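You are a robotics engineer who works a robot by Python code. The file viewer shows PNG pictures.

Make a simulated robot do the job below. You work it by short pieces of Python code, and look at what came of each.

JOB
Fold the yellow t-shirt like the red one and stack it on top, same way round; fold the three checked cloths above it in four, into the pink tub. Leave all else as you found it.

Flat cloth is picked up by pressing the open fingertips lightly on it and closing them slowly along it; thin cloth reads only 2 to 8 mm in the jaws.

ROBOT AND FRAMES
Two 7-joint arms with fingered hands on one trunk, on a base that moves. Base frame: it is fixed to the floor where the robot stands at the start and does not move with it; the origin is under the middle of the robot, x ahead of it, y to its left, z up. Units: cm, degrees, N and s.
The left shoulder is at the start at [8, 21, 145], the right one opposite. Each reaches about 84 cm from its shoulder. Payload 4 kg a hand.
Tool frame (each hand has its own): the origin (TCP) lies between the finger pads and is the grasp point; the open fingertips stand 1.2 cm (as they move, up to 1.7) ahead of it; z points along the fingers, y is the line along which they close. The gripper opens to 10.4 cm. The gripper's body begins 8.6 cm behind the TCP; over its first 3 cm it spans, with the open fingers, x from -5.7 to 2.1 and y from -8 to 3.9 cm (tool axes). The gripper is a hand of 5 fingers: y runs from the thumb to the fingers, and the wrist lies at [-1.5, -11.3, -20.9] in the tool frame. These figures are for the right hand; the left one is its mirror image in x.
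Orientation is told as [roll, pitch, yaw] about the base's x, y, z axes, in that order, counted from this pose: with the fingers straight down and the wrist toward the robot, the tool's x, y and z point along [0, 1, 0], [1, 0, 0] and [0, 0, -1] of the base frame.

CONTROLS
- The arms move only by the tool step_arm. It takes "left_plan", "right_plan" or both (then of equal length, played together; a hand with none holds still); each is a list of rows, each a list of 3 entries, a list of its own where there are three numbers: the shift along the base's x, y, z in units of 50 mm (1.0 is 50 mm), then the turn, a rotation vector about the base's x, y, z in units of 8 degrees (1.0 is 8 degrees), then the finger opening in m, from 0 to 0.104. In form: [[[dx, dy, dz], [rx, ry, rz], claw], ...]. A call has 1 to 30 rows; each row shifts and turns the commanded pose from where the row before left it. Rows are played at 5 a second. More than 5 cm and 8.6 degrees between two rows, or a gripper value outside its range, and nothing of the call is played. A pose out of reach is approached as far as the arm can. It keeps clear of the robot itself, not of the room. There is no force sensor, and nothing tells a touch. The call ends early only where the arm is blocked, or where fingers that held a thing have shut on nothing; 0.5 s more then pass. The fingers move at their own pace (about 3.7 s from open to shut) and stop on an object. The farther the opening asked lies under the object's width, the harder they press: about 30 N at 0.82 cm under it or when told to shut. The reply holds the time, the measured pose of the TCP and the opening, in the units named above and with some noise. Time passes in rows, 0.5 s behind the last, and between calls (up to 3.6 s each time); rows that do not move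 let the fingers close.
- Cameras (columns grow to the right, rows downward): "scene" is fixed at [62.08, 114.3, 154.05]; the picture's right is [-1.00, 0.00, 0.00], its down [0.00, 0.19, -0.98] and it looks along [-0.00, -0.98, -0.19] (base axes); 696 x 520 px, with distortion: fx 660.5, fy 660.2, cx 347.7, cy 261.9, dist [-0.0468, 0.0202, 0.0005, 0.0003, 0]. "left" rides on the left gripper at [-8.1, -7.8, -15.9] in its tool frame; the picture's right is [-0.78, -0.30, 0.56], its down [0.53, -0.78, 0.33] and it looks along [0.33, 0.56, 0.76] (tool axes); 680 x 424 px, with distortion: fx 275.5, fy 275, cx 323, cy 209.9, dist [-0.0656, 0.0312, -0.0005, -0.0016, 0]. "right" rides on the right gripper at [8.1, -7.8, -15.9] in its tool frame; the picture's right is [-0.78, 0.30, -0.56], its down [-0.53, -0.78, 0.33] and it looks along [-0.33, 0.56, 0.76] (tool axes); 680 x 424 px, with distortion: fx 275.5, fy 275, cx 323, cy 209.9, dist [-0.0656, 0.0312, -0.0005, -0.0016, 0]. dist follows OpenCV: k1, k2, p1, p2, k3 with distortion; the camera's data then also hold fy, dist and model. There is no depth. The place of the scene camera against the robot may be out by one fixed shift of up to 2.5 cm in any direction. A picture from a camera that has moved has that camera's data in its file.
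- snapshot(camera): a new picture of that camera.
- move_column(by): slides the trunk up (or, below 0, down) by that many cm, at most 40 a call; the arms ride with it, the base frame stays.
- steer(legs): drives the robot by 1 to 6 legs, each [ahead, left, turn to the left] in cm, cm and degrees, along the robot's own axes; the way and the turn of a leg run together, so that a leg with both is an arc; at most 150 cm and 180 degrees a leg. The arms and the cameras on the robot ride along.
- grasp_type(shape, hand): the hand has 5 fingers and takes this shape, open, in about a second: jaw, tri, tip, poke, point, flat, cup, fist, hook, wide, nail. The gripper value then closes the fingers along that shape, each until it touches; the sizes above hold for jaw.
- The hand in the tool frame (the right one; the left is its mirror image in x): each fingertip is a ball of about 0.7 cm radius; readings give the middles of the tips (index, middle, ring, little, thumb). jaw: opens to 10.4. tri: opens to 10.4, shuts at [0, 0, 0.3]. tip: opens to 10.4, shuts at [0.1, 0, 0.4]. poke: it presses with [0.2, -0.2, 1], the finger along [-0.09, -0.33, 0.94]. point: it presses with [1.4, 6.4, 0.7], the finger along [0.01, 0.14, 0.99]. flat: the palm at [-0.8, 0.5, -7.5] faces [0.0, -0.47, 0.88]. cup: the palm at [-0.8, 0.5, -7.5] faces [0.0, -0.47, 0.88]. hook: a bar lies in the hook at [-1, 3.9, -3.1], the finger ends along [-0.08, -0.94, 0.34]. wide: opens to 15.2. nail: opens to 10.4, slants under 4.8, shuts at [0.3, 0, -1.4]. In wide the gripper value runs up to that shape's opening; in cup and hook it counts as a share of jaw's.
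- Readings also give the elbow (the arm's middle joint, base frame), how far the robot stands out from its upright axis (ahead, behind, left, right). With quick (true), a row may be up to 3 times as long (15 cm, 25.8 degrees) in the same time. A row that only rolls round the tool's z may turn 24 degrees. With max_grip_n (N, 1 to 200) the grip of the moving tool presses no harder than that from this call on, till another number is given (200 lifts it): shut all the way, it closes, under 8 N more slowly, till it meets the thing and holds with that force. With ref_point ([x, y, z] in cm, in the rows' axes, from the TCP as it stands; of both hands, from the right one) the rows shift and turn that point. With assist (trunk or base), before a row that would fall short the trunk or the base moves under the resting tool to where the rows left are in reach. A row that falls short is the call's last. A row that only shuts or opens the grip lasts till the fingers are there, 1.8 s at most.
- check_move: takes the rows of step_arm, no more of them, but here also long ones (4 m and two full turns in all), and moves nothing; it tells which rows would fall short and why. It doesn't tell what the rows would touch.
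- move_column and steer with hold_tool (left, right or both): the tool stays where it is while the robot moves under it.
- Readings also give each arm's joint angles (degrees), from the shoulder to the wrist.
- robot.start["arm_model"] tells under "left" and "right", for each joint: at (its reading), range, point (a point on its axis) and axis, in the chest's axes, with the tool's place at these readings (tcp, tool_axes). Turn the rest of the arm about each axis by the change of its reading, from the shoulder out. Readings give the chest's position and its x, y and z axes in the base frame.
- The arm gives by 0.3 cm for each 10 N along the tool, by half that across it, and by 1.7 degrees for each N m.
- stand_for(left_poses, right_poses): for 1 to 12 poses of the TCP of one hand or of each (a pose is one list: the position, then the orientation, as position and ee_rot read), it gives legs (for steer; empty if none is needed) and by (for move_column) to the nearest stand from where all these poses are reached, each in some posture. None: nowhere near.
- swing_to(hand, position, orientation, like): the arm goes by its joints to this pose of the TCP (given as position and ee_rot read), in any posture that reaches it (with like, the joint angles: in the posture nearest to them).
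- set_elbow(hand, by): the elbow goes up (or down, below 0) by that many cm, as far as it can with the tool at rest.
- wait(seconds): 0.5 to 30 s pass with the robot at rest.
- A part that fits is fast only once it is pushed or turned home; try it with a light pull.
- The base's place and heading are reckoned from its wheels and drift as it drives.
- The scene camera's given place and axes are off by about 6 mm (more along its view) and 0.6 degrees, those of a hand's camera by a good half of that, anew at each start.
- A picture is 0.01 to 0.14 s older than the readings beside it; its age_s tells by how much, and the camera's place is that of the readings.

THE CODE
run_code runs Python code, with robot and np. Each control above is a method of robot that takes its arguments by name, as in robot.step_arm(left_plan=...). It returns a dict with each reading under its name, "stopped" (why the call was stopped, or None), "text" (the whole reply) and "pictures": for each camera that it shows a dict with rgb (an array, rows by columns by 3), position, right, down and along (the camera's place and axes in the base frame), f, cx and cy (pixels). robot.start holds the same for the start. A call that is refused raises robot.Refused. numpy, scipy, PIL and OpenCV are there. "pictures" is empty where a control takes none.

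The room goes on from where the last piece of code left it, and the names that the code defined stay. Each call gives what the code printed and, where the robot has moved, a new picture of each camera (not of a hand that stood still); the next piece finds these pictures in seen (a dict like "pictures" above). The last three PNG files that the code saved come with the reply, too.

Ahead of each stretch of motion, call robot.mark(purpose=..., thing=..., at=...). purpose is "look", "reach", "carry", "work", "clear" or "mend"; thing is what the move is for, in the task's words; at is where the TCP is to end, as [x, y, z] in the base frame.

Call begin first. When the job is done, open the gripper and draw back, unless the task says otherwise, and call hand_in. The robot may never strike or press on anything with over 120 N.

Request:
begin()

```text
The code runs in /workdir/runs/start0.
clock: 0.0
left_position: [51.64, 2.21, 147.33]
left_ee_rot: [0.1, 0.1, 0.2]
left_width: 10.37
left_shape: jaw
left_fingertips: [[-0.64, 5.81, 0.33], [1.09, 5.9, 0.4], [2.81, 6.02, -0.02], [4.23, 5.78, -1.89], [0.0, -5.95, 0.21]]
left_joint angles: [16.1, 112.2, -65.0, 80.7, 73.8, -102.4, 62.1]
left_elbow: [34.5, 30.5, 155.6]
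right_position: [36.17, -47.02, 154.69]
right_ee_rot: [0.1, 0.1, 0.0]
right_width: 10.37
right_shape: jaw
right_fingertips: [[0.62, 5.81, 0.38], [-1.07, 5.84, 0.36], [-2.79, 5.91, -0.02], [-4.24, 5.73, -1.87], [-0.01, -5.94, 0.22]]
right_joint angles: [85.1, 102.3, -30.5, 77.5, 92.2, -113.2, 0.7]
right_elbow: [9.5, -50.7, 149.8]
trunk travel left (down, up): [-82.5, 1.5]
robot x, y, heading: [-0.14, 0.3, -0.1]
stands out: [59.0, 27.0, 37.0, 56.0]
chest position: [0.32, -0.18, 145.03]
chest axes: [[1.0, 0.0, -0.0022], [0.0, 1.0, 0.0013], [0.0022, -0.0013, 1.0]]
at 0 s; pictures: scene, right, left
```

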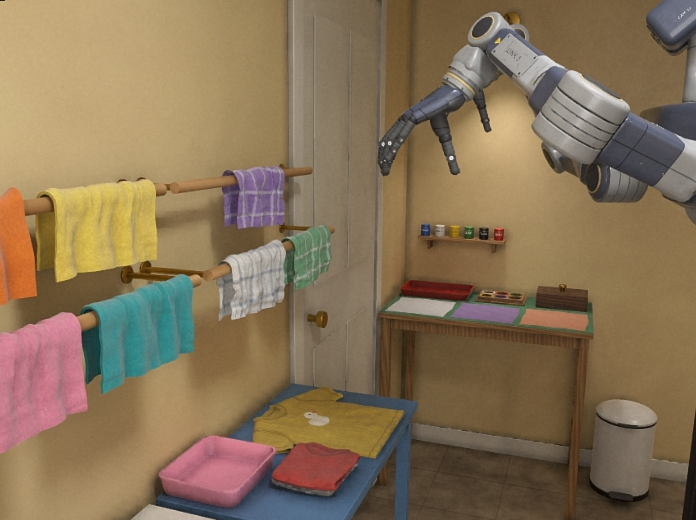

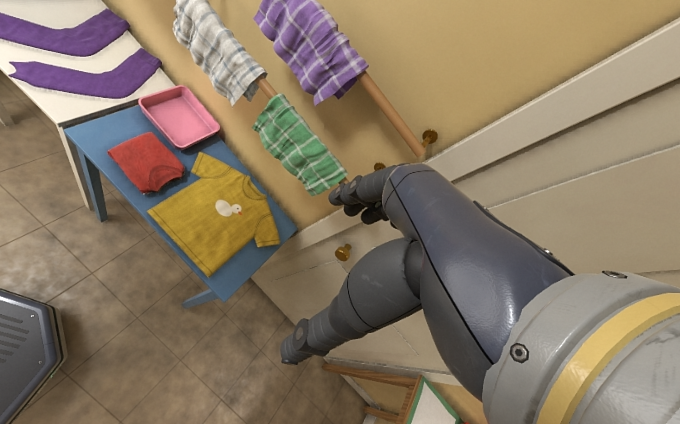

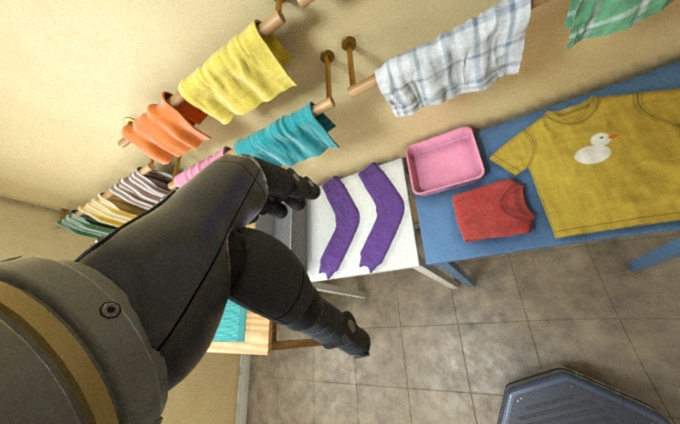

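```python
import cv2, os
from PIL import Image
print(robot.start.keys())
for k,p in robot.start['pictures'].items():
    print(k,{a:(b if a!='rgb' else b.shape) for a,b in p.items()})
print(robot.start['arm_model'])
S0=robot.start['pictures']
def save(p,name,box=None,s=2):
    im=p['rgb'] if isinstance(p,dict) else p
    if box: im=im[box[1]:box[3],box[0]:box[2]]
    im=cv2.resize(np.ascontiguousarray(im),None,fx=s,fy=s,interpolation=cv2.INTER_CUBIC)
    Image.fromarray(im).save(name)
save(S0['scene'],'a.png',(140,360,440,520),4)
save(S0['right'],'b.png',(40,0,400,320),3.5)
save(S0['left'],'c.png',(360,0,680,280),4)
```

```text
dict_keys(['stopped', 'text', 'clock', 'left_position', 'left_ee_rot', 'left_width', 'left_shape', 'left_fingertips', 'left_joint angles', 'left_elbow', 'right_position', 'right_ee_rot', 'right_width', 'right_shape', 'right_fingertips', 'right_joint angles', 'right_elbow', 'trunk travel left (down, up)', 'robot x, y, heading', 'stands out', 'chest position', 'chest axes', 'pictures', 'arm_model'])
scene {'position': array([ 62.08, 114.3 , 154.05]), 'right': array([-1.    ,  0.0035,  0.    ]), 'down': array([ 7.000e-04,  1.882e-01, -9.821e-01]), 'along': array([-0.0035, -0.9821, -0.1882]), 'f': 660.5, 'cx': 347.7, 'cy': 261.9, 'fy': 660.2, 'dist': array([-0.0468,  0.0202,  0.0005,  0.0003,  0.    ]), 'model': 'radial', 'age_s': 0.136, 'rgb': (520, 696, 3)}
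right {'position': array([ 28.36, -38.8 , 170.58]), 'right': array([ 0.2981, -0.7767,  0.5549]), 'down': array([-0.7773, -0.5349, -0.3312]), 'along': array([ 0.554 , -0.3326, -0.7631]), 'f': 275.5, 'cx': 323.0, 'cy': 209.9, 'fy': 275.0, 'dist': array([-0.0656,  0.0312, -0.0005, -0.0016,  0.    ]), 'model': 'radial', 'age_s': 0.123, 'rgb': (424, 680, 3)}
left {'position': array([ 43.76,  -6.06, 163.09]), 'right': array([-0.2944, -0.7765, -0.5571]), 'down': array([-0.7799,  0.5321, -0.3296]), 'along': array([ 0.5523,  0.3374, -0.7623]), 'f': 275.5, 'cx': 323.0, 'cy': 209.9, 'fy': 275.0, 'dist': array([-0.0656,  0.0312, -0.0005, -0.0016,  0.    ]), 'model': 'radial', 'age_s': 0.139, 'rgb': (424, 680, 3)}
{'left': {'at': [16.08, 112.21, -65.03, 80.75, 73.83, -102.35, 62.07], 'range': [[-107.0, 107.0], [-66.0, 124.0], [-147.0, 147.0], [2.0, 147.0], [-164.0, 164.0], [-115.0, 115.0], [-172.0, 172.0]], 'point': [[7.66, 21.19, 7.0], [7.68, 21.18, 0.0], [15.67, 23.5, 3.42], [34.14, 30.72, 10.61], [34.71, 21.65, 14.29], [39.57, 4.07, 23.43], [43.8, 4.08, 17.85]], 'axis': [[-0.0022, 0.0013, 1.0], [0.277, -0.9609, 0.0018], [-0.8887, -0.2569, -0.3797], [0.4482, -0.3118, -0.8378], [-0.2385, 0.8616, -0.4482], [-0.7026, -0.4716, -0.5328], [-0.6039, -0.0008, 0.7971]], 'slides': [False, False, False, False, False, False, False], 'tcp': [50.98, 2.58, 2.54], 'tool_axes': [[-0.0034, 1.0, -0.0016], [1.0, 0.0034, 0.0026], [0.0026, -0.0015, -1.0]]}, 'right': {'at': [85.07, 102.32, -30.46, 77.51, 92.2, -113.24, 0.68], 'range': [[-107.0, 107.0], [-66.0, 124.0], [-147.0, 147.0], [2.0, 147.0], [-164.0, 164.0], [-115.0, 115.0], [-172.0, 172.0]], 'point': [[7.66, -20.81, 7.05], [7.68, -20.82, 0.05], [8.43, -29.58, 1.99], [9.21, -50.47, 4.81], [14.0, -48.35, 13.1], [24.07, -48.11, 30.84], [28.3, -48.11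, 25.26]], 'axis': [[0.0022, -0.0013, -1.0], [-0.9963, -0.086, -0.0021], [0.0835, -0.9731, 0.2147], [-0.8692, 0.0342, 0.4932], [0.4938, 0.012, 0.8695], [0.0096, -0.9999, 0.0084], [0.6041, -0.0009, -0.7969]], 'slides': [False, False, False, False, False, False, False], 'tcp': [35.48, -46.63, 9.95], 'tool_axes': [[-0.0001, 1.0, -0.0012], [1.0, 0.0001, 0.0029], [0.0029, -0.0012, -1.0]]}}
at 0 s; pictures: a.png, b.png, c.png
```

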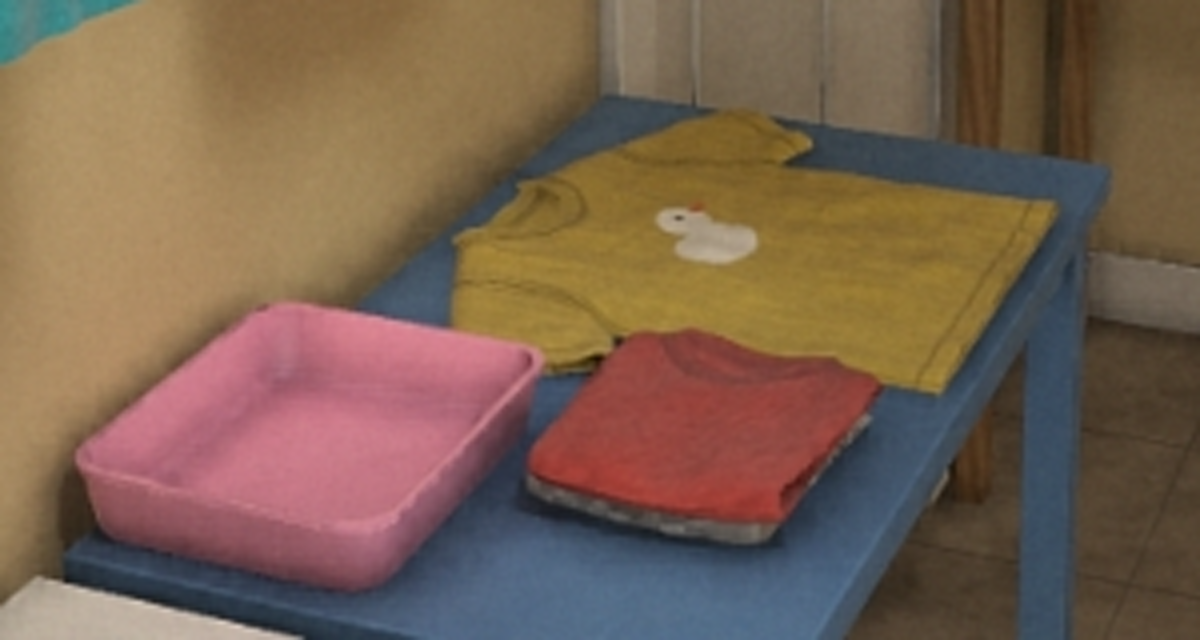

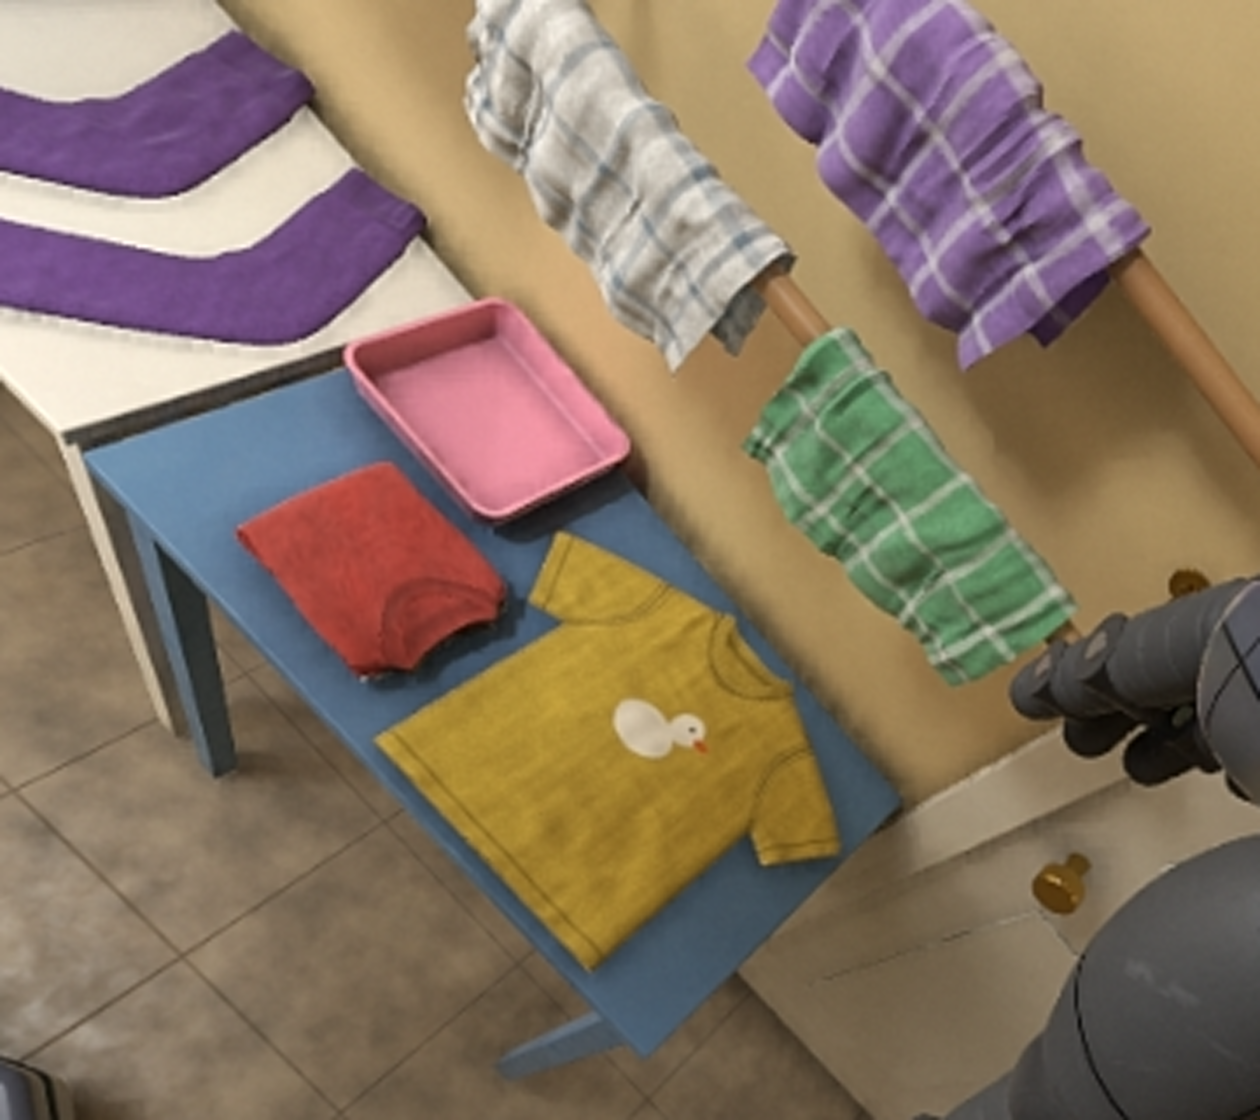

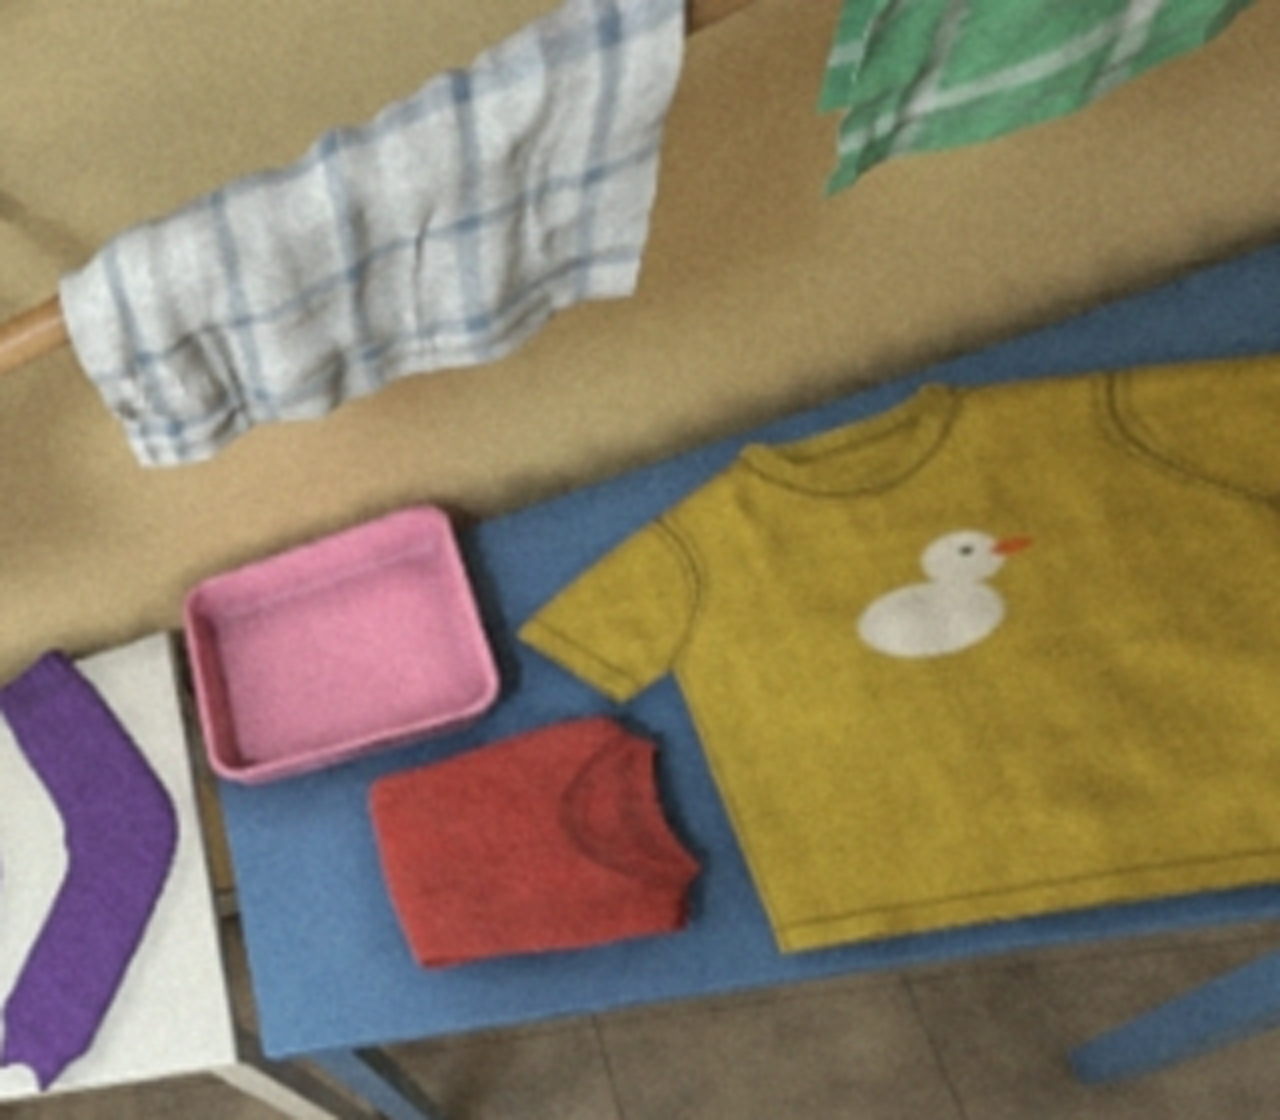

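```python
def Kof(p): return np.array([[p['f'],0,p['cx']],[0,p.get('fy',p['f']),p['cy']],[0,0,1.]])
def Rof(p): return np.array([p['right'],p['down'],p['along']],float)
def ray(p,uv):
    n=cv2.undistortPointsIter(np.array([[uv]],float),Kof(p),np.array(p['dist'],float),None,None,(3,100,1e-9))[0,0]
    d=Rof(p).T@np.array([n[0],n[1],1.]); return np.array(p['position'],float),d/np.linalg.norm(d)
def proj(p,X):
    X=np.atleast_2d(np.array(X,float)); Xc=(X-np.array(p['position']))@Rof(p).T
    return cv2.projectPoints(Xc,np.zeros(3),np.zeros(3),Kof(p),np.array(p['dist'],float))[0][:,0]
def onz(p,uv,z):
    o,d=ray(p,uv); return o+d*(z-o[2])/d[2]
def onx(p,uv,x):
    o,d=ray(p,uv); return o+d*(x-o[0])/d[0]
def tri(*obs):
    A=np.zeros((3,3));b=np.zeros(3);rs=[]
    for p,uv in obs:
        o,d=ray(p,uv);M=np.eye(3)-np.outer(d,d);A+=M;b+=M@o;rs.append((o,M))
    X=np.linalg.solve(A,b); return X.round(1),[round(float(np.linalg.norm(M@(X-o))),2) for o,M in rs]
a=lambda u,v:(S0['scene'],(140+(u+.5)/4-.5,360+(v+.5)/4-.5))
b=lambda u,v:(S0['right'],(40+(u+.5)/3.5-.5,(v+.5)/3.5-.5))
c=lambda u,v:(S0['left'],(360+(u+.5)/4-.5,(v+.5)/4-.5))
for n,o in dict(eye=[a(678,218),b(692,730),c(966,550)],hemL=[a(940,392),b(376,741),c(783,951)],hemR=[a(1060,205),b(591,968)],
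  slvLtop=[b(560,532),c(519,636)],slvLlow=[b(530,602),c(622,703)],pitL=[b(562,624),c(674,668)],neckL=[a(455,240),b(727,614),c(745,447)],neckR=[a(520,183),b(793,688),c(940,385)],
  tabFL=[b(85,455),c(268,1058)],tabFR=[a(1110,168),b(646,1057)],tabBR=[a(605,96),b(902,800)],
  slvRlow=[a(812,143),b(760,865)],slvRtop=[a(745,110),b(840,853)],
  redFL=[a(780,515),b(238,528),c(422,963)],redBL=[a(530,465),b(388,463),c(371,785)],redFR=[a(882,382),b(358,672),c(685,925)],redBR=[a(630,337),b(503,585),c(610,718)],
  tubFL=[a(385,527),b(347,350),c(230,778)],tubBL=[a(78,462),b(497,299),c(186,595)],tubBR=[a(280,303),b(629,448),c(437,508)],tubFR=[a(542,353),b(492,519),c(497,702)],
  whiteCornerR=[b(673,372),c(634,293)],greenCornerL=[b(743,447),c(828,193)]).items():
    print(n,tri(*o))
save(S0['scene'],'a.png',(190,150,350,330),6)
save(S0['right'],'b.png',(160,0,460,220),4)
save(S0['left'],'c.png',(300,0,680,150),3.5)
```

```text
eye (array([ 72.2, -46.4,  82.9]), [0.63, 0.53, 0.93])
hemL (array([ 56.4, -24.8,  81.8]), [0.93, 0.6, 1.07])
hemR (array([ 47.1, -49.8,  82.6]), [0.73, 0.73])
slvLtop (array([ 85.5, -25.8,  78.8]), [0.14, 0.14])
slvLlow (array([ 76.8, -27.7,  78.9]), [0.14, 0.14])
pitL (array([ 76.7, -31.4,  79.3]), [0.39, 0.39])
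neckL (array([ 86.1, -43.5,  82.7]), [0.42, 0.46, 0.81])
neckR (array([ 82.9, -53.2,  82.4]), [0.38, 0.52, 0.78])
tabFL (array([67. ,  6.1, 77.7]), [0.08, 0.08])
tabFR (array([ 42.8, -57.7,  81.8]), [0.61, 0.61])
tabBR (array([ 78.3, -70. ,  82.2]), [0.13, 0.13])
slvRlow (array([ 63.1, -58.9,  83.2]), [0.26, 0.26])
slvRtop (array([ 68.2, -65.7,  83.1]), [0.57, 0.57])
redFL (array([65.2, -7.2, 84.4]), [0.93, 0.48, 0.88])
redBL (array([ 78. , -11.4,  84.8]), [0.63, 0.62, 0.97])
redFR (array([ 59.7, -21. ,  84.5]), [0.88, 0.46, 0.89])
redBR (array([ 73.5, -25.4,  85. ]), [0.41, 0.35, 0.6])
tubFL (array([84.1, -3.2, 86.1]), [0.67, 0.49, 0.51])
tubBL (array([100. ,  -8.2,  86.5]), [0.15, 0.68, 0.74])
tubBR (array([ 93.6, -26.3,  86.6]), [0.34, 0.52, 0.74])
tubFR (array([ 78.1, -21. ,  86.1]), [0.45, 0.63, 0.85])
whiteCornerR (array([ 78.5, -30. , 115.8]), [0.05, 0.05])
greenCornerL (array([ 76.8, -36.7, 116. ]), [0.2, 0.2])
at 0 s; pictures: a.png, b.png, c.png
```

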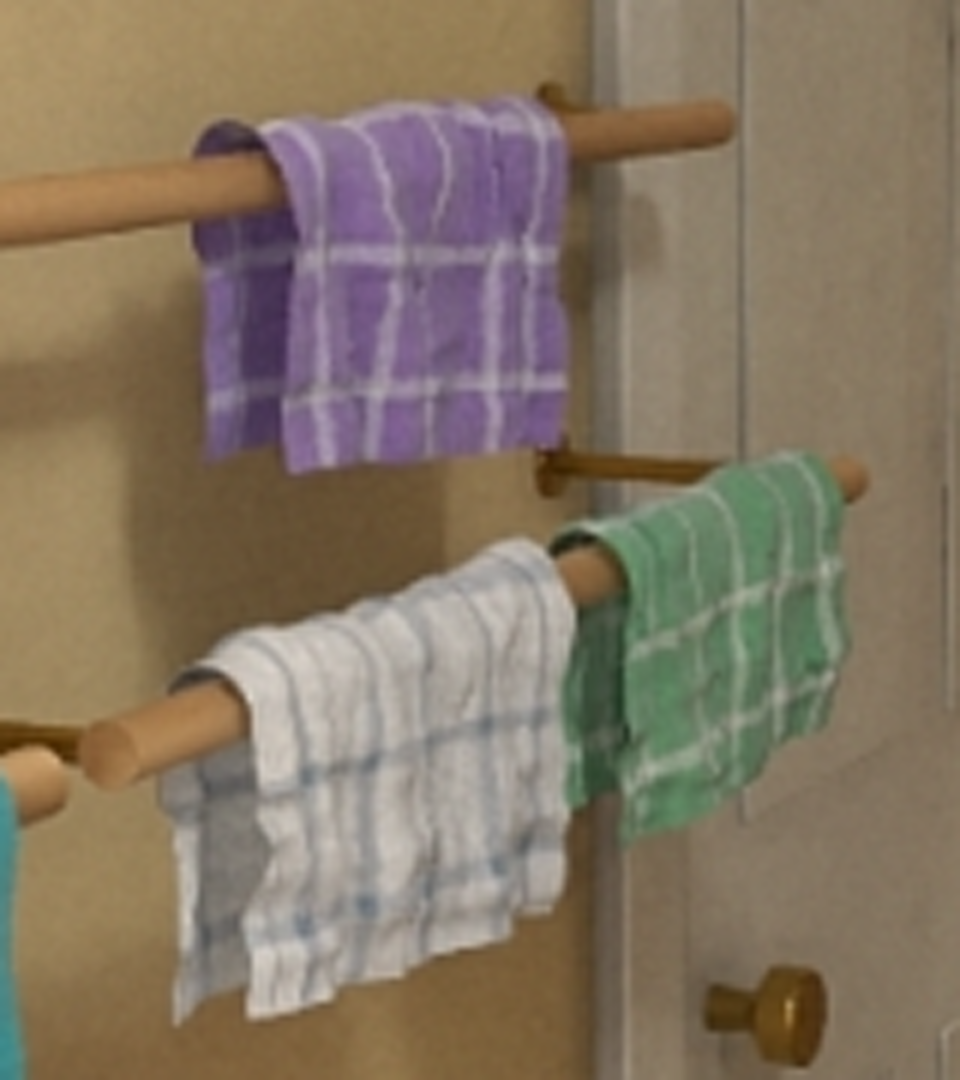

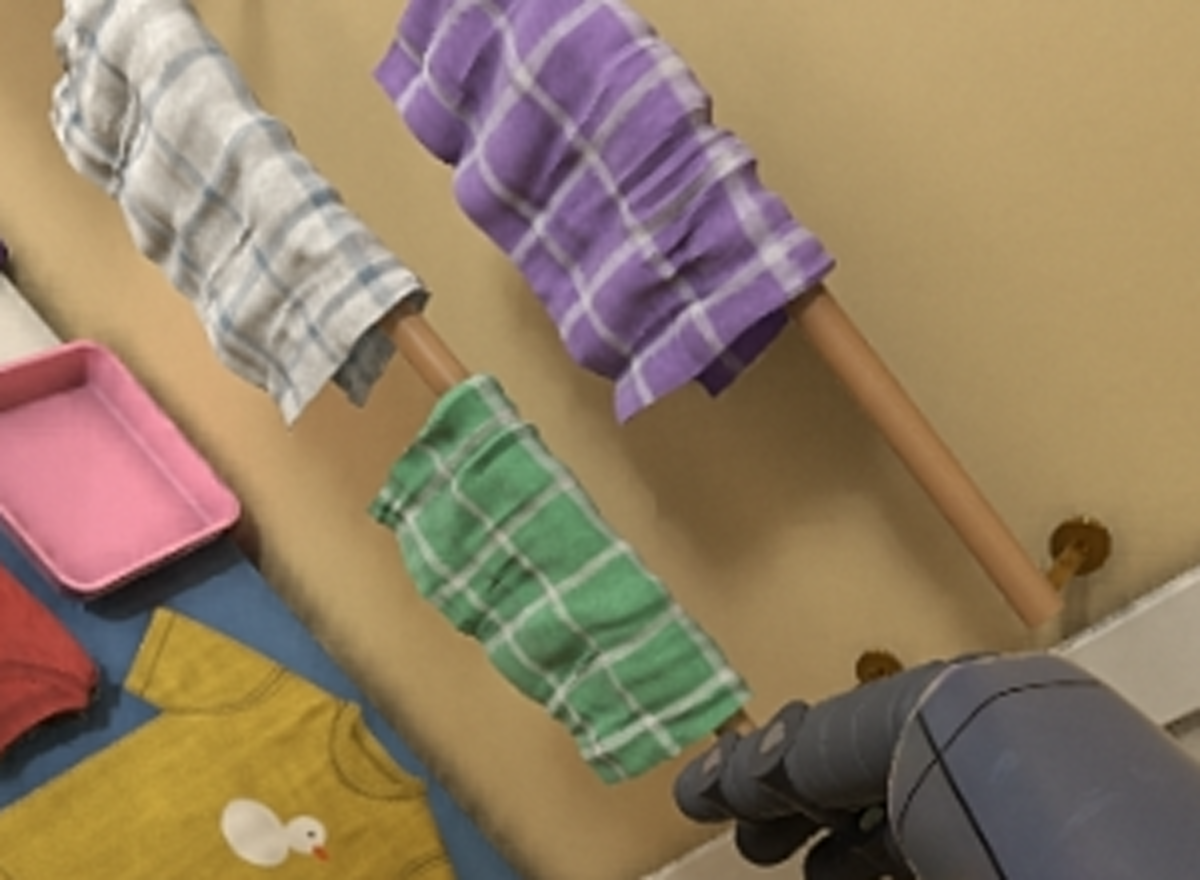

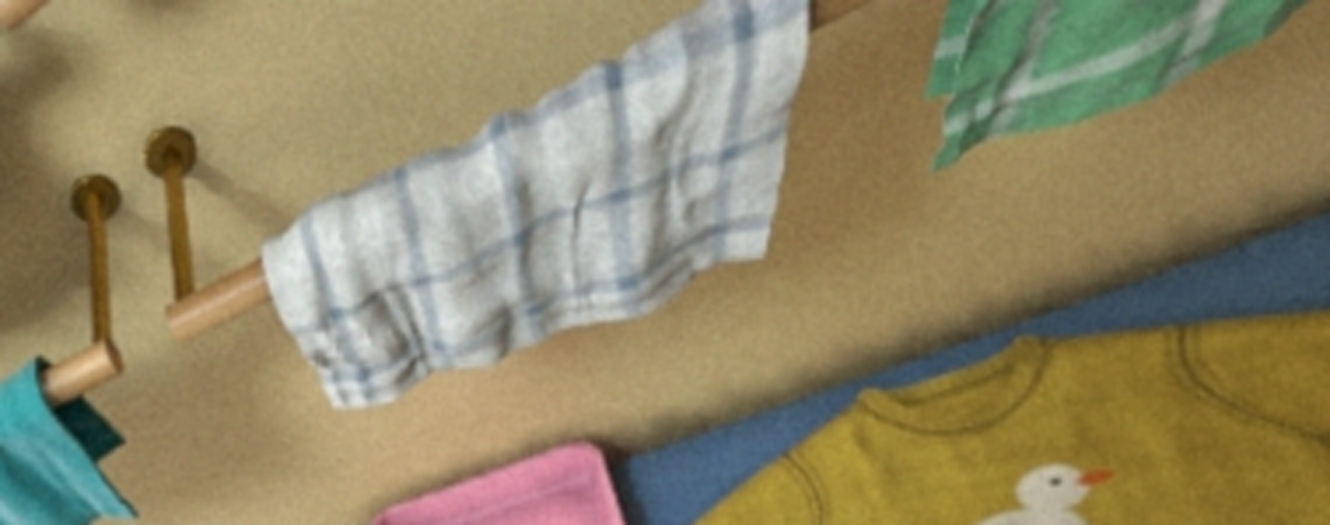

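```python
from scipy.spatial.transform import Rotation as Rot
from scipy.optimize import least_squares
def avgshot(cam,n=4):
    ps=[robot.snapshot(camera=cam)['pictures'][cam] for i in range(n)]
    p=dict(ps[-1]); p['rgb']=np.mean([q['rgb'].astype(float) for q in ps],0).round().astype(np.uint8)
    for k in ('position','right','down','along'): p[k]=np.mean([q[k] for q in ps],0)
    return p
A0={k:avgshot(k) for k in ('scene','left','right')}
for k in A0: print(k,A0[k]['position'],A0[k]['along'])
TH=np.radians(-20.0)
def Rz(t): return np.array([[np.cos(t),-np.sin(t),0],[np.sin(t),np.cos(t),0],[0,0,1.]])
def T2B(P): return np.array(P,float)@Rz(TH).T
def B2T(P): return np.array(P,float)@Rz(TH)
def topview(p,z,xr=(55,105),yr=(-45,35),s=14,grid=5):
    xs=xr[1]-(np.arange(int((xr[1]-xr[0])*s))+.5)/s; ys=yr[1]-(np.arange(int((yr[1]-yr[0])*s))+.5)/s
    Y,X=np.meshgrid(ys,xs); P=T2B(np.stack([X,Y,np.full_like(X,z)],-1).reshape(-1,3))
    Xc=(P-np.array(p['position']))@Rof(p).T
    zc=np.maximum(Xc[:,2],1e-3); x=Xc[:,0]/zc;y=Xc[:,1]/zc;r2=x*x+y*y;k1,k2,p1,p2,k3=p['dist']
    f=1+k1*r2+k2*r2*r2
    u=p['f']*(x*f+2*p1*x*y+p2*(r2+2*x*x))+p['cx']; v=p['fy']*(y*f+p1*(r2+2*y*y)+2*p2*x*y)+p['cy']
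    u[(Xc[:,2]<=0)|(r2>4)]=-10
    im=cv2.remap(np.ascontiguousarray(p['rgb']),u.reshape(X.shape).astype(np.float32),v.reshape(X.shape).astype(np.float32),cv2.INTER_CUBIC)
    if grid:
        ov=im.copy()
        for gx in np.arange(np.ceil(xr[0]/grid)*grid,xr[1],grid):
            r=int((xr[1]-gx)*s); cv2.line(ov,(0,r),(im.shape[1],r),(255,255,255),1)
        for gy in np.arange(np.ceil(yr[0]/grid)*grid,yr[1],grid):
            r=int((yr[1]-gy)*s); cv2.line(ov,(r,0),(r,im.shape[0]),(255,255,255),1)
        im=cv2.addWeighted(ov,.3,im,.7,0)
        for gx in np.arange(np.ceil(xr[0]/grid)*grid,xr[1],grid): cv2.putText(im,'%g'%gx,(2,int((xr[1]-gx)*s)-2),0,.45,(255,255,255),1,cv2.LINE_AA)
        for gy in np.arange(np.ceil(yr[0]/grid)*grid,yr[1],grid): cv2.putText(im,'%g'%gy,(int((yr[1]-gy)*s)+2,12),0,.45,(255,255,255),1,cv2.LINE_AA)
    return im
for n,k in zip('abc',A0): Image.fromarray(topview(A0[k],80.5)).save(n+'.png')
```

```text
scene [ 62.08 114.3  154.05] [-0.0035 -0.9821 -0.1882]
left [ 43.76  -6.06 163.09] [ 0.5523  0.3374 -0.7623]
right [ 28.36 -38.8  170.58] [ 0.554  -0.3326 -0.7631]
at 0 s; pictures: a.png, b.png, c.png
```

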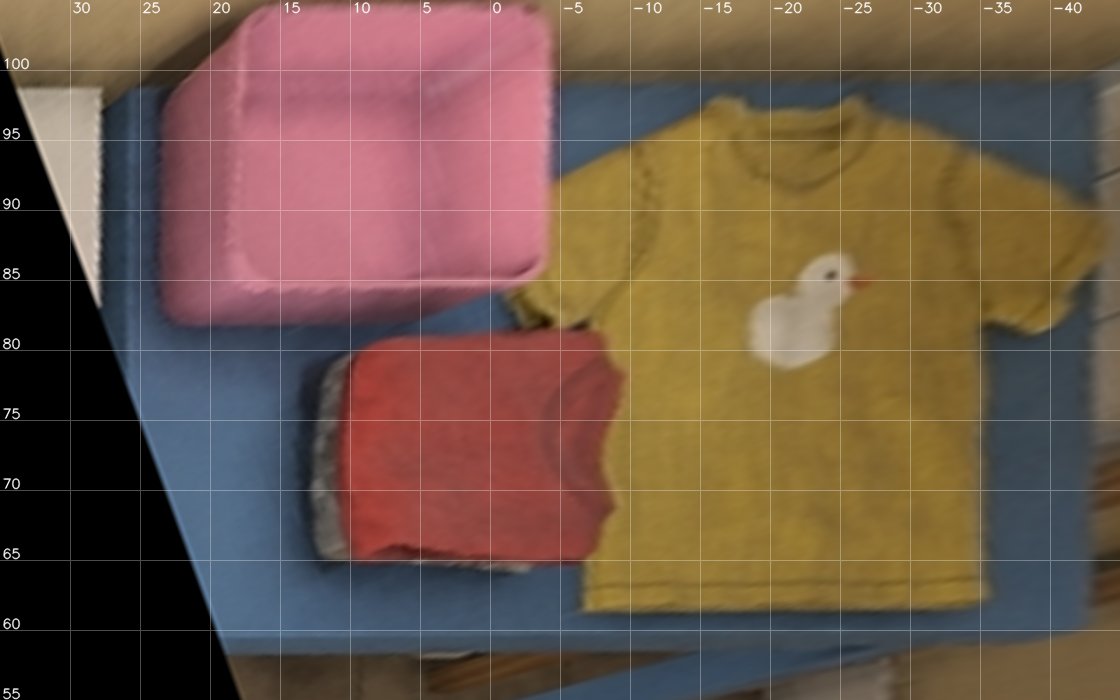

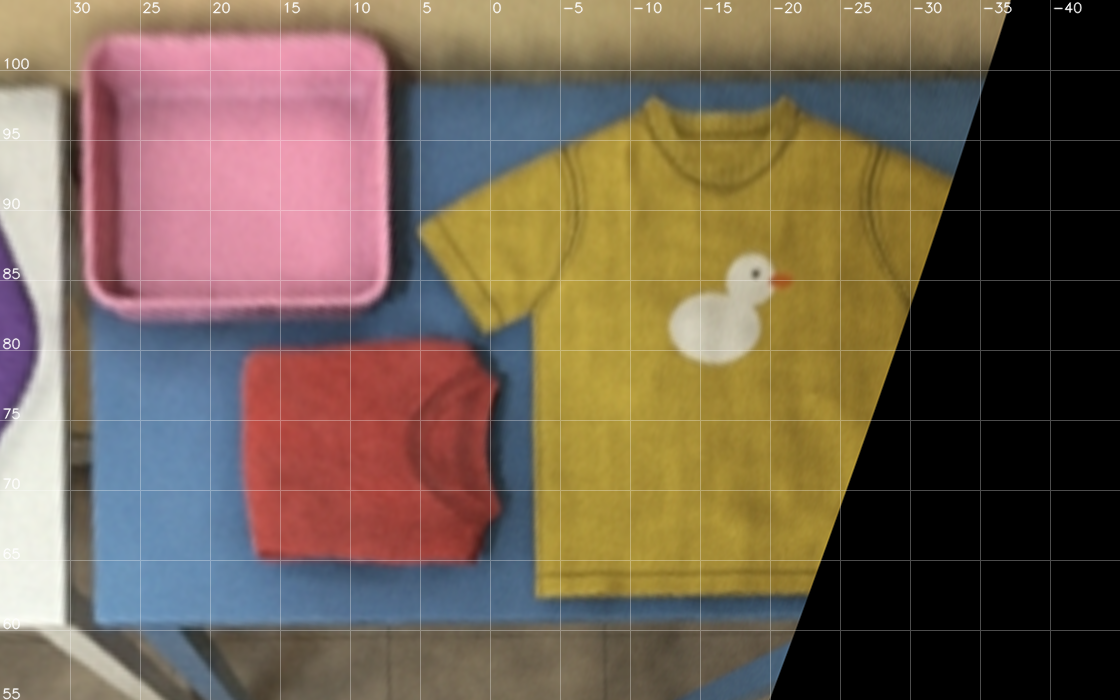

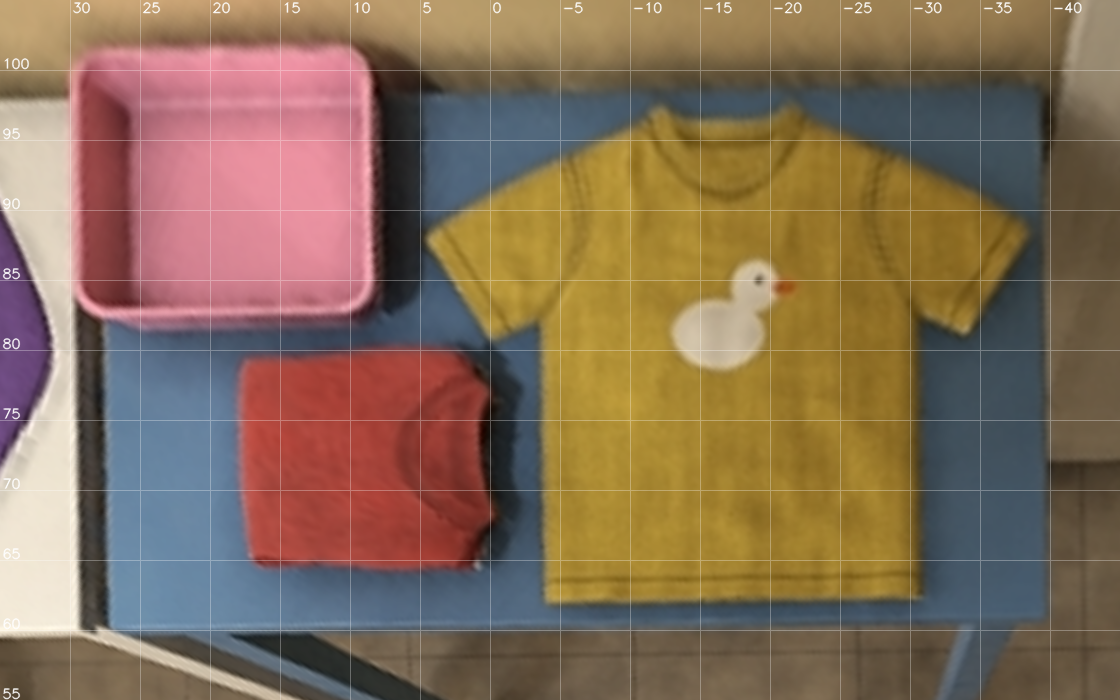

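```python
AM=robot.start['arm_model']
R0=np.array([[0,1,0],[1,0,0],[0,0,-1.]]).T
def Rrpy(r): return Rot.from_euler('xyz',r,degrees=True).as_matrix()@R0
def rod(ax,t):
    K=np.array([[0,-ax[2],ax[1]],[ax[2],0,-ax[0]],[-ax[1],ax[0],0]]); return np.eye(3)+np.sin(t)*K+(1-np.cos(t))*K@K
MD={h:dict(at=np.array(AM[h]['at']),pt=np.array(AM[h]['point']),ax=np.array(AM[h]['axis'])/np.linalg.norm(AM[h]['axis'],axis=1)[:,None],rng=np.array(AM[h]['range']),tcp=np.array(AM[h]['tcp']),R=np.array(AM[h]['tool_axes']).T) for h in AM}
def fk(h,q,full=False):
    m=MD[h];R=np.eye(3);t=np.zeros(3);pts=[];axs=[]
    for i in range(7):
        pts.append(R@m['pt'][i]+t);axs.append(R@m['ax'][i])
        Ri=rod(m['ax'][i],np.radians(q[i]-m['at'][i])); ti=m['pt'][i]-Ri@m['pt'][i]
        t=R@ti+t;R=R@Ri
    if full: return R@m['tcp']+t,R@m['R'],np.array(pts),np.array(axs)
    return R@m['tcp']+t,R@m['R']
def ik(h,p,R,q0,it=60):
    m=MD[h];q=np.array(q0,float);lo,hi=m['rng'].T;mid=(lo+hi)/2;half=(hi-lo)/2
    for k in range(it):
        P,Rr,pts,axs=fk(h,q,True)
        e=np.r_[p-P,20*Rot.from_matrix(R@Rr.T).as_rotvec()]
        J=np.vstack([np.cross(axs,P-pts).T,20*axs.T])
        Ji=J.T@np.linalg.inv(J@J.T+1.0*np.eye(6))
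        g=-0.15*((q-mid)/half)**7
        dq=Ji@e+((np.eye(7)-np.linalg.pinv(J)@J)@g if k<it-10 else 0)
        dq*=min(1,0.3/max(1e-9,abs(dq).max()))
        q=np.clip(q+np.degrees(dq),lo,hi)
    P,Rr,pts,axs=fk(h,q,True)
    return q,np.linalg.norm(np.r_[p-P,20*Rot.from_matrix(R@Rr.T).as_rotvec()]),min((q-lo).min(),(hi-q).min()),pts
for h in MD:
    m=MD[h];print(h,np.linalg.norm(m['pt'][3]-m['pt'][1]),np.linalg.norm(m['pt'][5]-m['pt'][3]), m['R'].T@(m['pt'][5]-m['tcp']), m['R'].T@m['ax'][6])
    print(fk(h,np.zeros(7),True)[2].round(1))
a=lambda u,v:(S0['scene'],(190+(u+.5)/6-.5,150+(v+.5)/6-.5))
b=lambda u,v:(S0['right'],(160+(u+.5)/4-.5,(v+.5)/4-.5))
c=lambda u,v:(S0['left'],(300+(u+.5)/3.5-.5,(v+.5)/3.5-.5))
for n,o in dict(whiteFL=[a(248,1018),c(333,408)],whiteFR=[a(553,910),b(291,425),c(766,257)],railLend=[a(108,755),c(170,325)],greenFL=[a(622,843),b(369,511),c(934,172)],greenFR=[a(828,728),b(610,783)],
   purFL=[a(288,474),b(373,73)],purFR=[a(560,447),b(620,423)],upRend=[a(728,120),b(1045,615)],upWall=[a(550,105),b(1080,545)],loWall=[a(550,470),b(880,672)],whiteTopR=[a(535,542),b(422,288)],greenTopL=[a(580,528),b(480,377)],greenTopR=[a(805,455),b(748,690)],purTopR=[a(530,98),b(833,262)]).items():
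    X,e=tri(*o);print(n,B2T(X).round(1),e)
```

```text
left 30.061857893350503 30.06758719950771 [  1.49537  -11.35062  -20.921901] [-2.20992900e-05 -6.01810924e-01 -7.98643280e-01]
[[  7.7  21.2   7. ]
 [  7.7  21.2   0. ]
 [  7.7  21.2  -9. ]
 [  5.8  21.2 -30. ]
 [  7.8  21.1 -39.6]
 [  7.8  21.1 -60. ]
 [  7.8  21.1 -67. ]]
right 30.06860488948564 30.06576292063782 [ -1.503927 -11.349567 -20.921313] [-4.13002637e-06  6.01792742e-01  7.98658069e-01]
[[  7.7 -20.8   7. ]
 [  7.7 -20.8   0. ]
 [  7.7 -20.8  -9. ]
 [  5.7 -20.9 -30. ]
 [  7.8 -20.9 -39.6]
 [  7.8 -20.9 -60. ]
 [  7.8 -20.9 -67. ]]
whiteFL [ 82.3  20.6 119.3] [0.21, 0.21]
whiteFR [ 82.5  -1.7 117.5] [0.52, 0.56, 0.71]
railLend [ 83.7  25.9 128.9] [0.1, 0.1]
greenFL [ 82.5  -8.4 118.3] [0.53, 0.72, 0.99]
greenFR [ 82.6 -30.7 119. ] [0.37, 0.37]
purFL [ 88.3   5.5 134.3] [0.32, 0.32]
purFR [ 87.9 -15.7 132.9] [0.08, 0.08]
upRend [ 89.2 -36.6 144.9] [0.13, 0.13]
upWall [ 97.3 -35.9 145.1] [0.61, 0.61]
loWall [ 98.2 -36.1 128.8] [0.03, 0.03]
whiteTopR [ 83.8  -4.5 131.1] [0.22, 0.22]
greenTopL [ 84.1  -9.5 130.6] [0.13, 0.13]
greenTopR [ 83.8 -31.  131.2] [0.47, 0.47]
purTopR [ 89.9 -17.7 146.6] [0.21, 0.21]
at 0 s; pictures: none, as the robot has not moved
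```

```python
im=np.hstack([topview(A0['left'],25,xr=(0,110),yr=(-60,50),s=6,grid=10),topview(A0['right'],25,xr=(0,110),yr=(-60,50),s=6,grid=10)])
Image.fromarray(im).save('a.png')
im=np.hstack([topview(A0[k],84,xr=(60,85),yr=(-5,22),s=20,grid=0) for k in ('left','right','scene')])
Image.fromarray(im).save('b.png')
save(A0['scene'],'c.png',(360,0,696,260),4)
print(tri((S0['right'],(52,305)),(S0['left'],(563,368))))
print(tri((S0['right'],(62,358)),(S0['left'],(505,385))))
```

```text
(array([ 25.7, -10.9,  17.3]), [0.08, 0.08])
(array([ 140.9, -111.5, 1058.3]), [12.17, 12.17])
at 0 s; pictures: a.png, b.png, c.png
```

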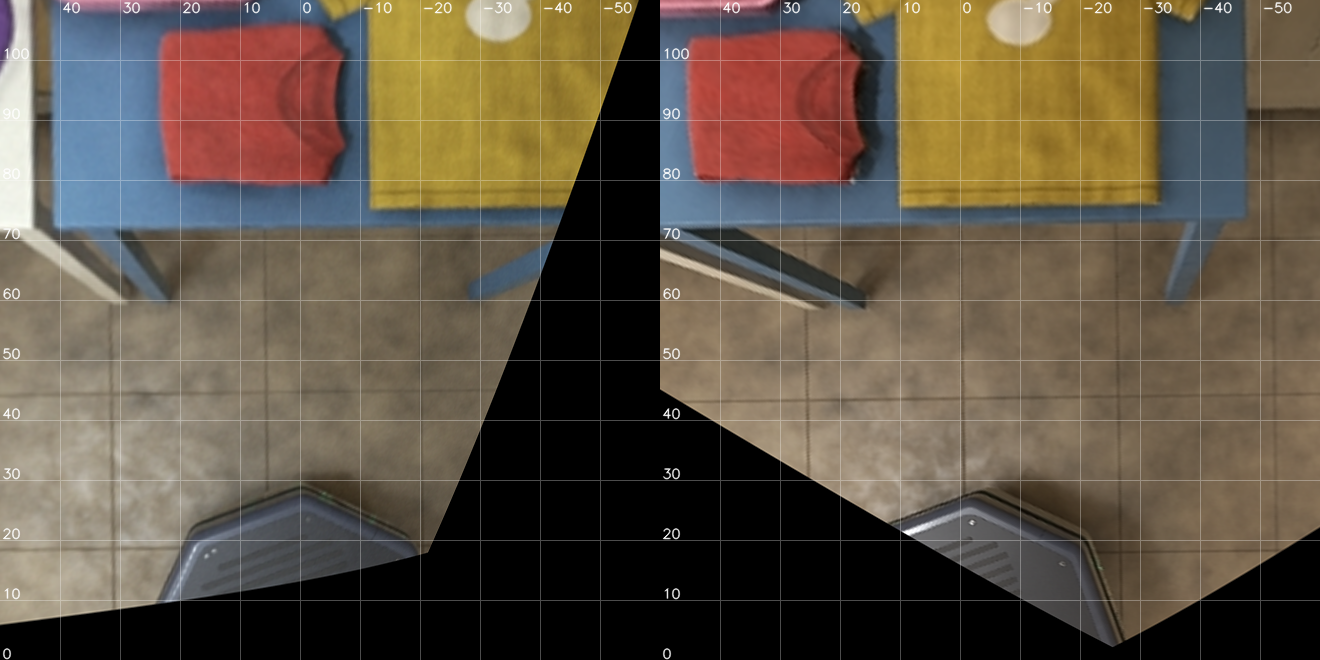

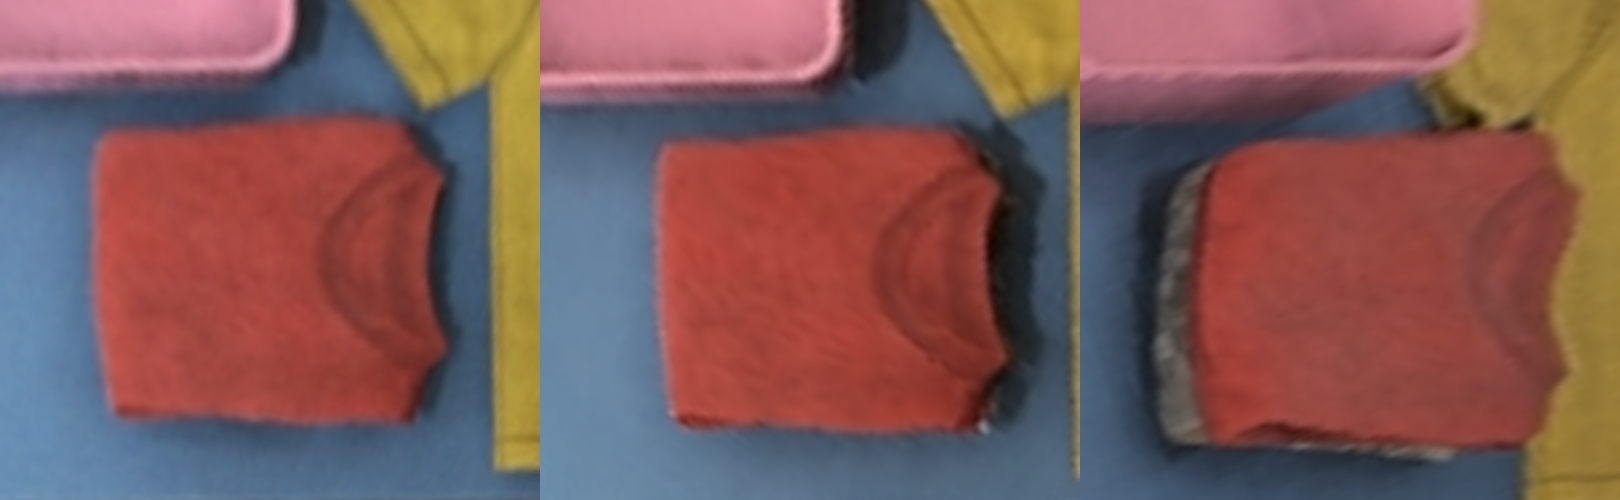

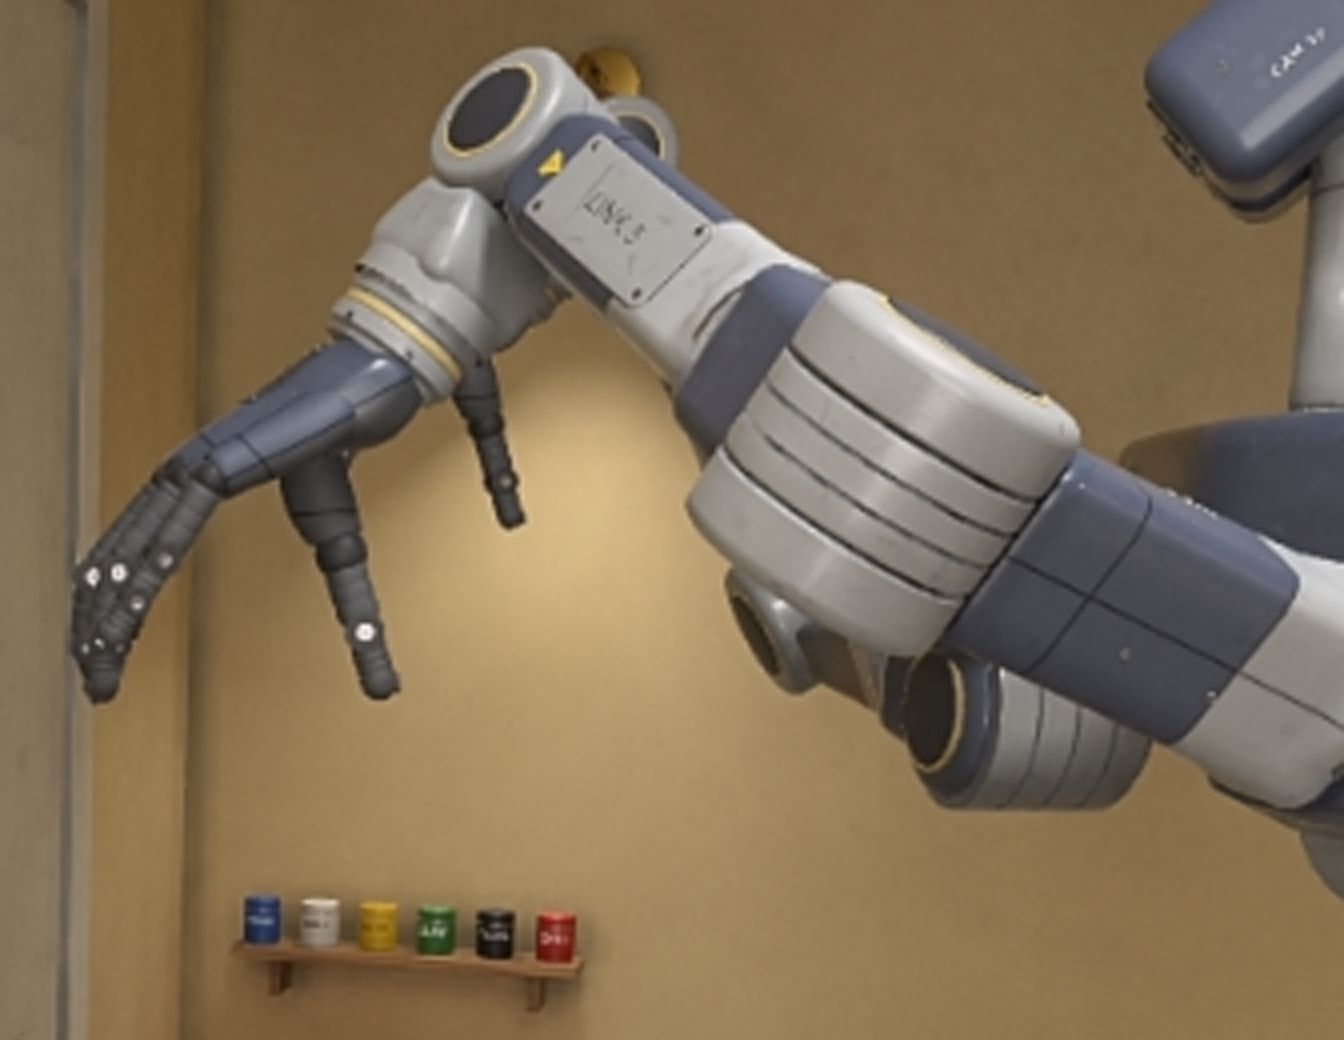

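```python
def RX(d): return rod(np.array([1.,0,0]),np.radians(d))
def RY(d): return rod(np.array([0,1.,0]),np.radians(d))
def RZ(d): return rod(np.array([0,0,1.]),np.radians(d))
def ori(yaw,lean=0,roll=0):
    # table-frame tool orientation: yaw about Z, lean>0 = wrist toward robot (about table Y), roll>0 = wrist to the right (about table X)
    return RX(roll)@RY(-lean)@RZ(yaw)@R0
print(ori(0,20,0)[:,2],ori(0,0,20)[:,2])
seeds={'left':[[16,60,-65,80,70,-60,60],[0,30,-30,80,40,-60,30],[30,50,-70,90,60,-50,0]],'right':[[16,60,-65,80,70,-60,60],[0,30,-30,80,40,-60,30],[30,50,-70,90,60,-50,0]]}
def reach(h,P,R,st):
    bx,by,zc,hd=st;Rb=RZ(hd)
    p=Rb.T@(np.array(P,float)-np.array([bx+.3,by-.2,zc]));best=None
    for s in seeds[h]:
        q,e,mg,pts=ik(h,p,Rb.T@R,s,40)
        sc=mg if e<.2 else -e
        if best is None or sc>best[0]: best=(sc,q,pts@Rb.T+np.array([bx+.3,by-.2,zc]))
        if sc>15: break
    return best
poses=[('right',(93,-24.5,81.5),ori(90,15)),('left',(63.5,-24.5,81.5),ori(-90,0)),('right',(93,-11,96),ori(90,15,25)),('left',(63.5,-11,96),ori(-90,0)),
       ('right',(93,-9.5,81.5),ori(90,15)),('left',(63.5,-9.5,81.5),ori(-90,0)),('left',(93,-9.5,81.5),ori(-90,15)),('right',(63.5,-9.5,81.5),ori(90,0)),
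       ('right',(80,-22,81.5),ori(0)),('left',(80,-12,81.5),ori(0)),('right',(67.5,16,85),ori(-90)),('left',(77.5,16,85),ori(-90))]
for bx in (32,36):
  for by in (-17,-8):
    for zc in (115,122,130):
        print(bx,by,zc,[round(reach(h,P,R,(bx,by,zc,0))[0]) for h,P,R in poses])
```

```text
[ 0.34202014  0.         -0.93969262] [ 0.          0.34202014 -0.93969262]
32 -17 115 [51, 41, 55, 25, 44, 30, 51, 41, 34, 34, -38, 23]
32 -17 122 [47, 48, 54, 25, 35, 36, 47, 49, 41, 41, -40, 26]
32 -17 130 [30, 46, 44, 31, 13, 29, 31, 46, 48, 48, -43, 31]
32 -8 115 [45, 54, 47, 30, 53, 35, 51, 33, 39, 31, -16, 28]
32 -8 122 [45, 57, 50, 31, 44, 43, 42, 41, 45, 38, -21, 32]
32 -8 130 [28, 55, 47, 37, 27, 38, 24, 34, 42, 48, -28, 37]
36 -17 115 [51, 34, 58, 16, 58, 23, 51, 34, 29, 29, -35, 23]
36 -17 122 [57, 42, 62, 17, 50, 26, 57, 42, 37, 37, -37, 26]
36 -17 130 [46, 38, 58, 24, 34, 18, 47, 38, 41, 41, -41, 31]
36 -8 115 [45, 48, 48, 23, 55, 28, 57, 26, 31, 26, -9, 28]
36 -8 122 [50, 54, 52, 24, 58, 35, 56, 31, 37, 32, -16, 32]
36 -8 130 [45, 52, 54, 30, 44, 26, 42, 22, 31, 43, -24, 37]
at 0 s; pictures: none, as the robot has not moved
```

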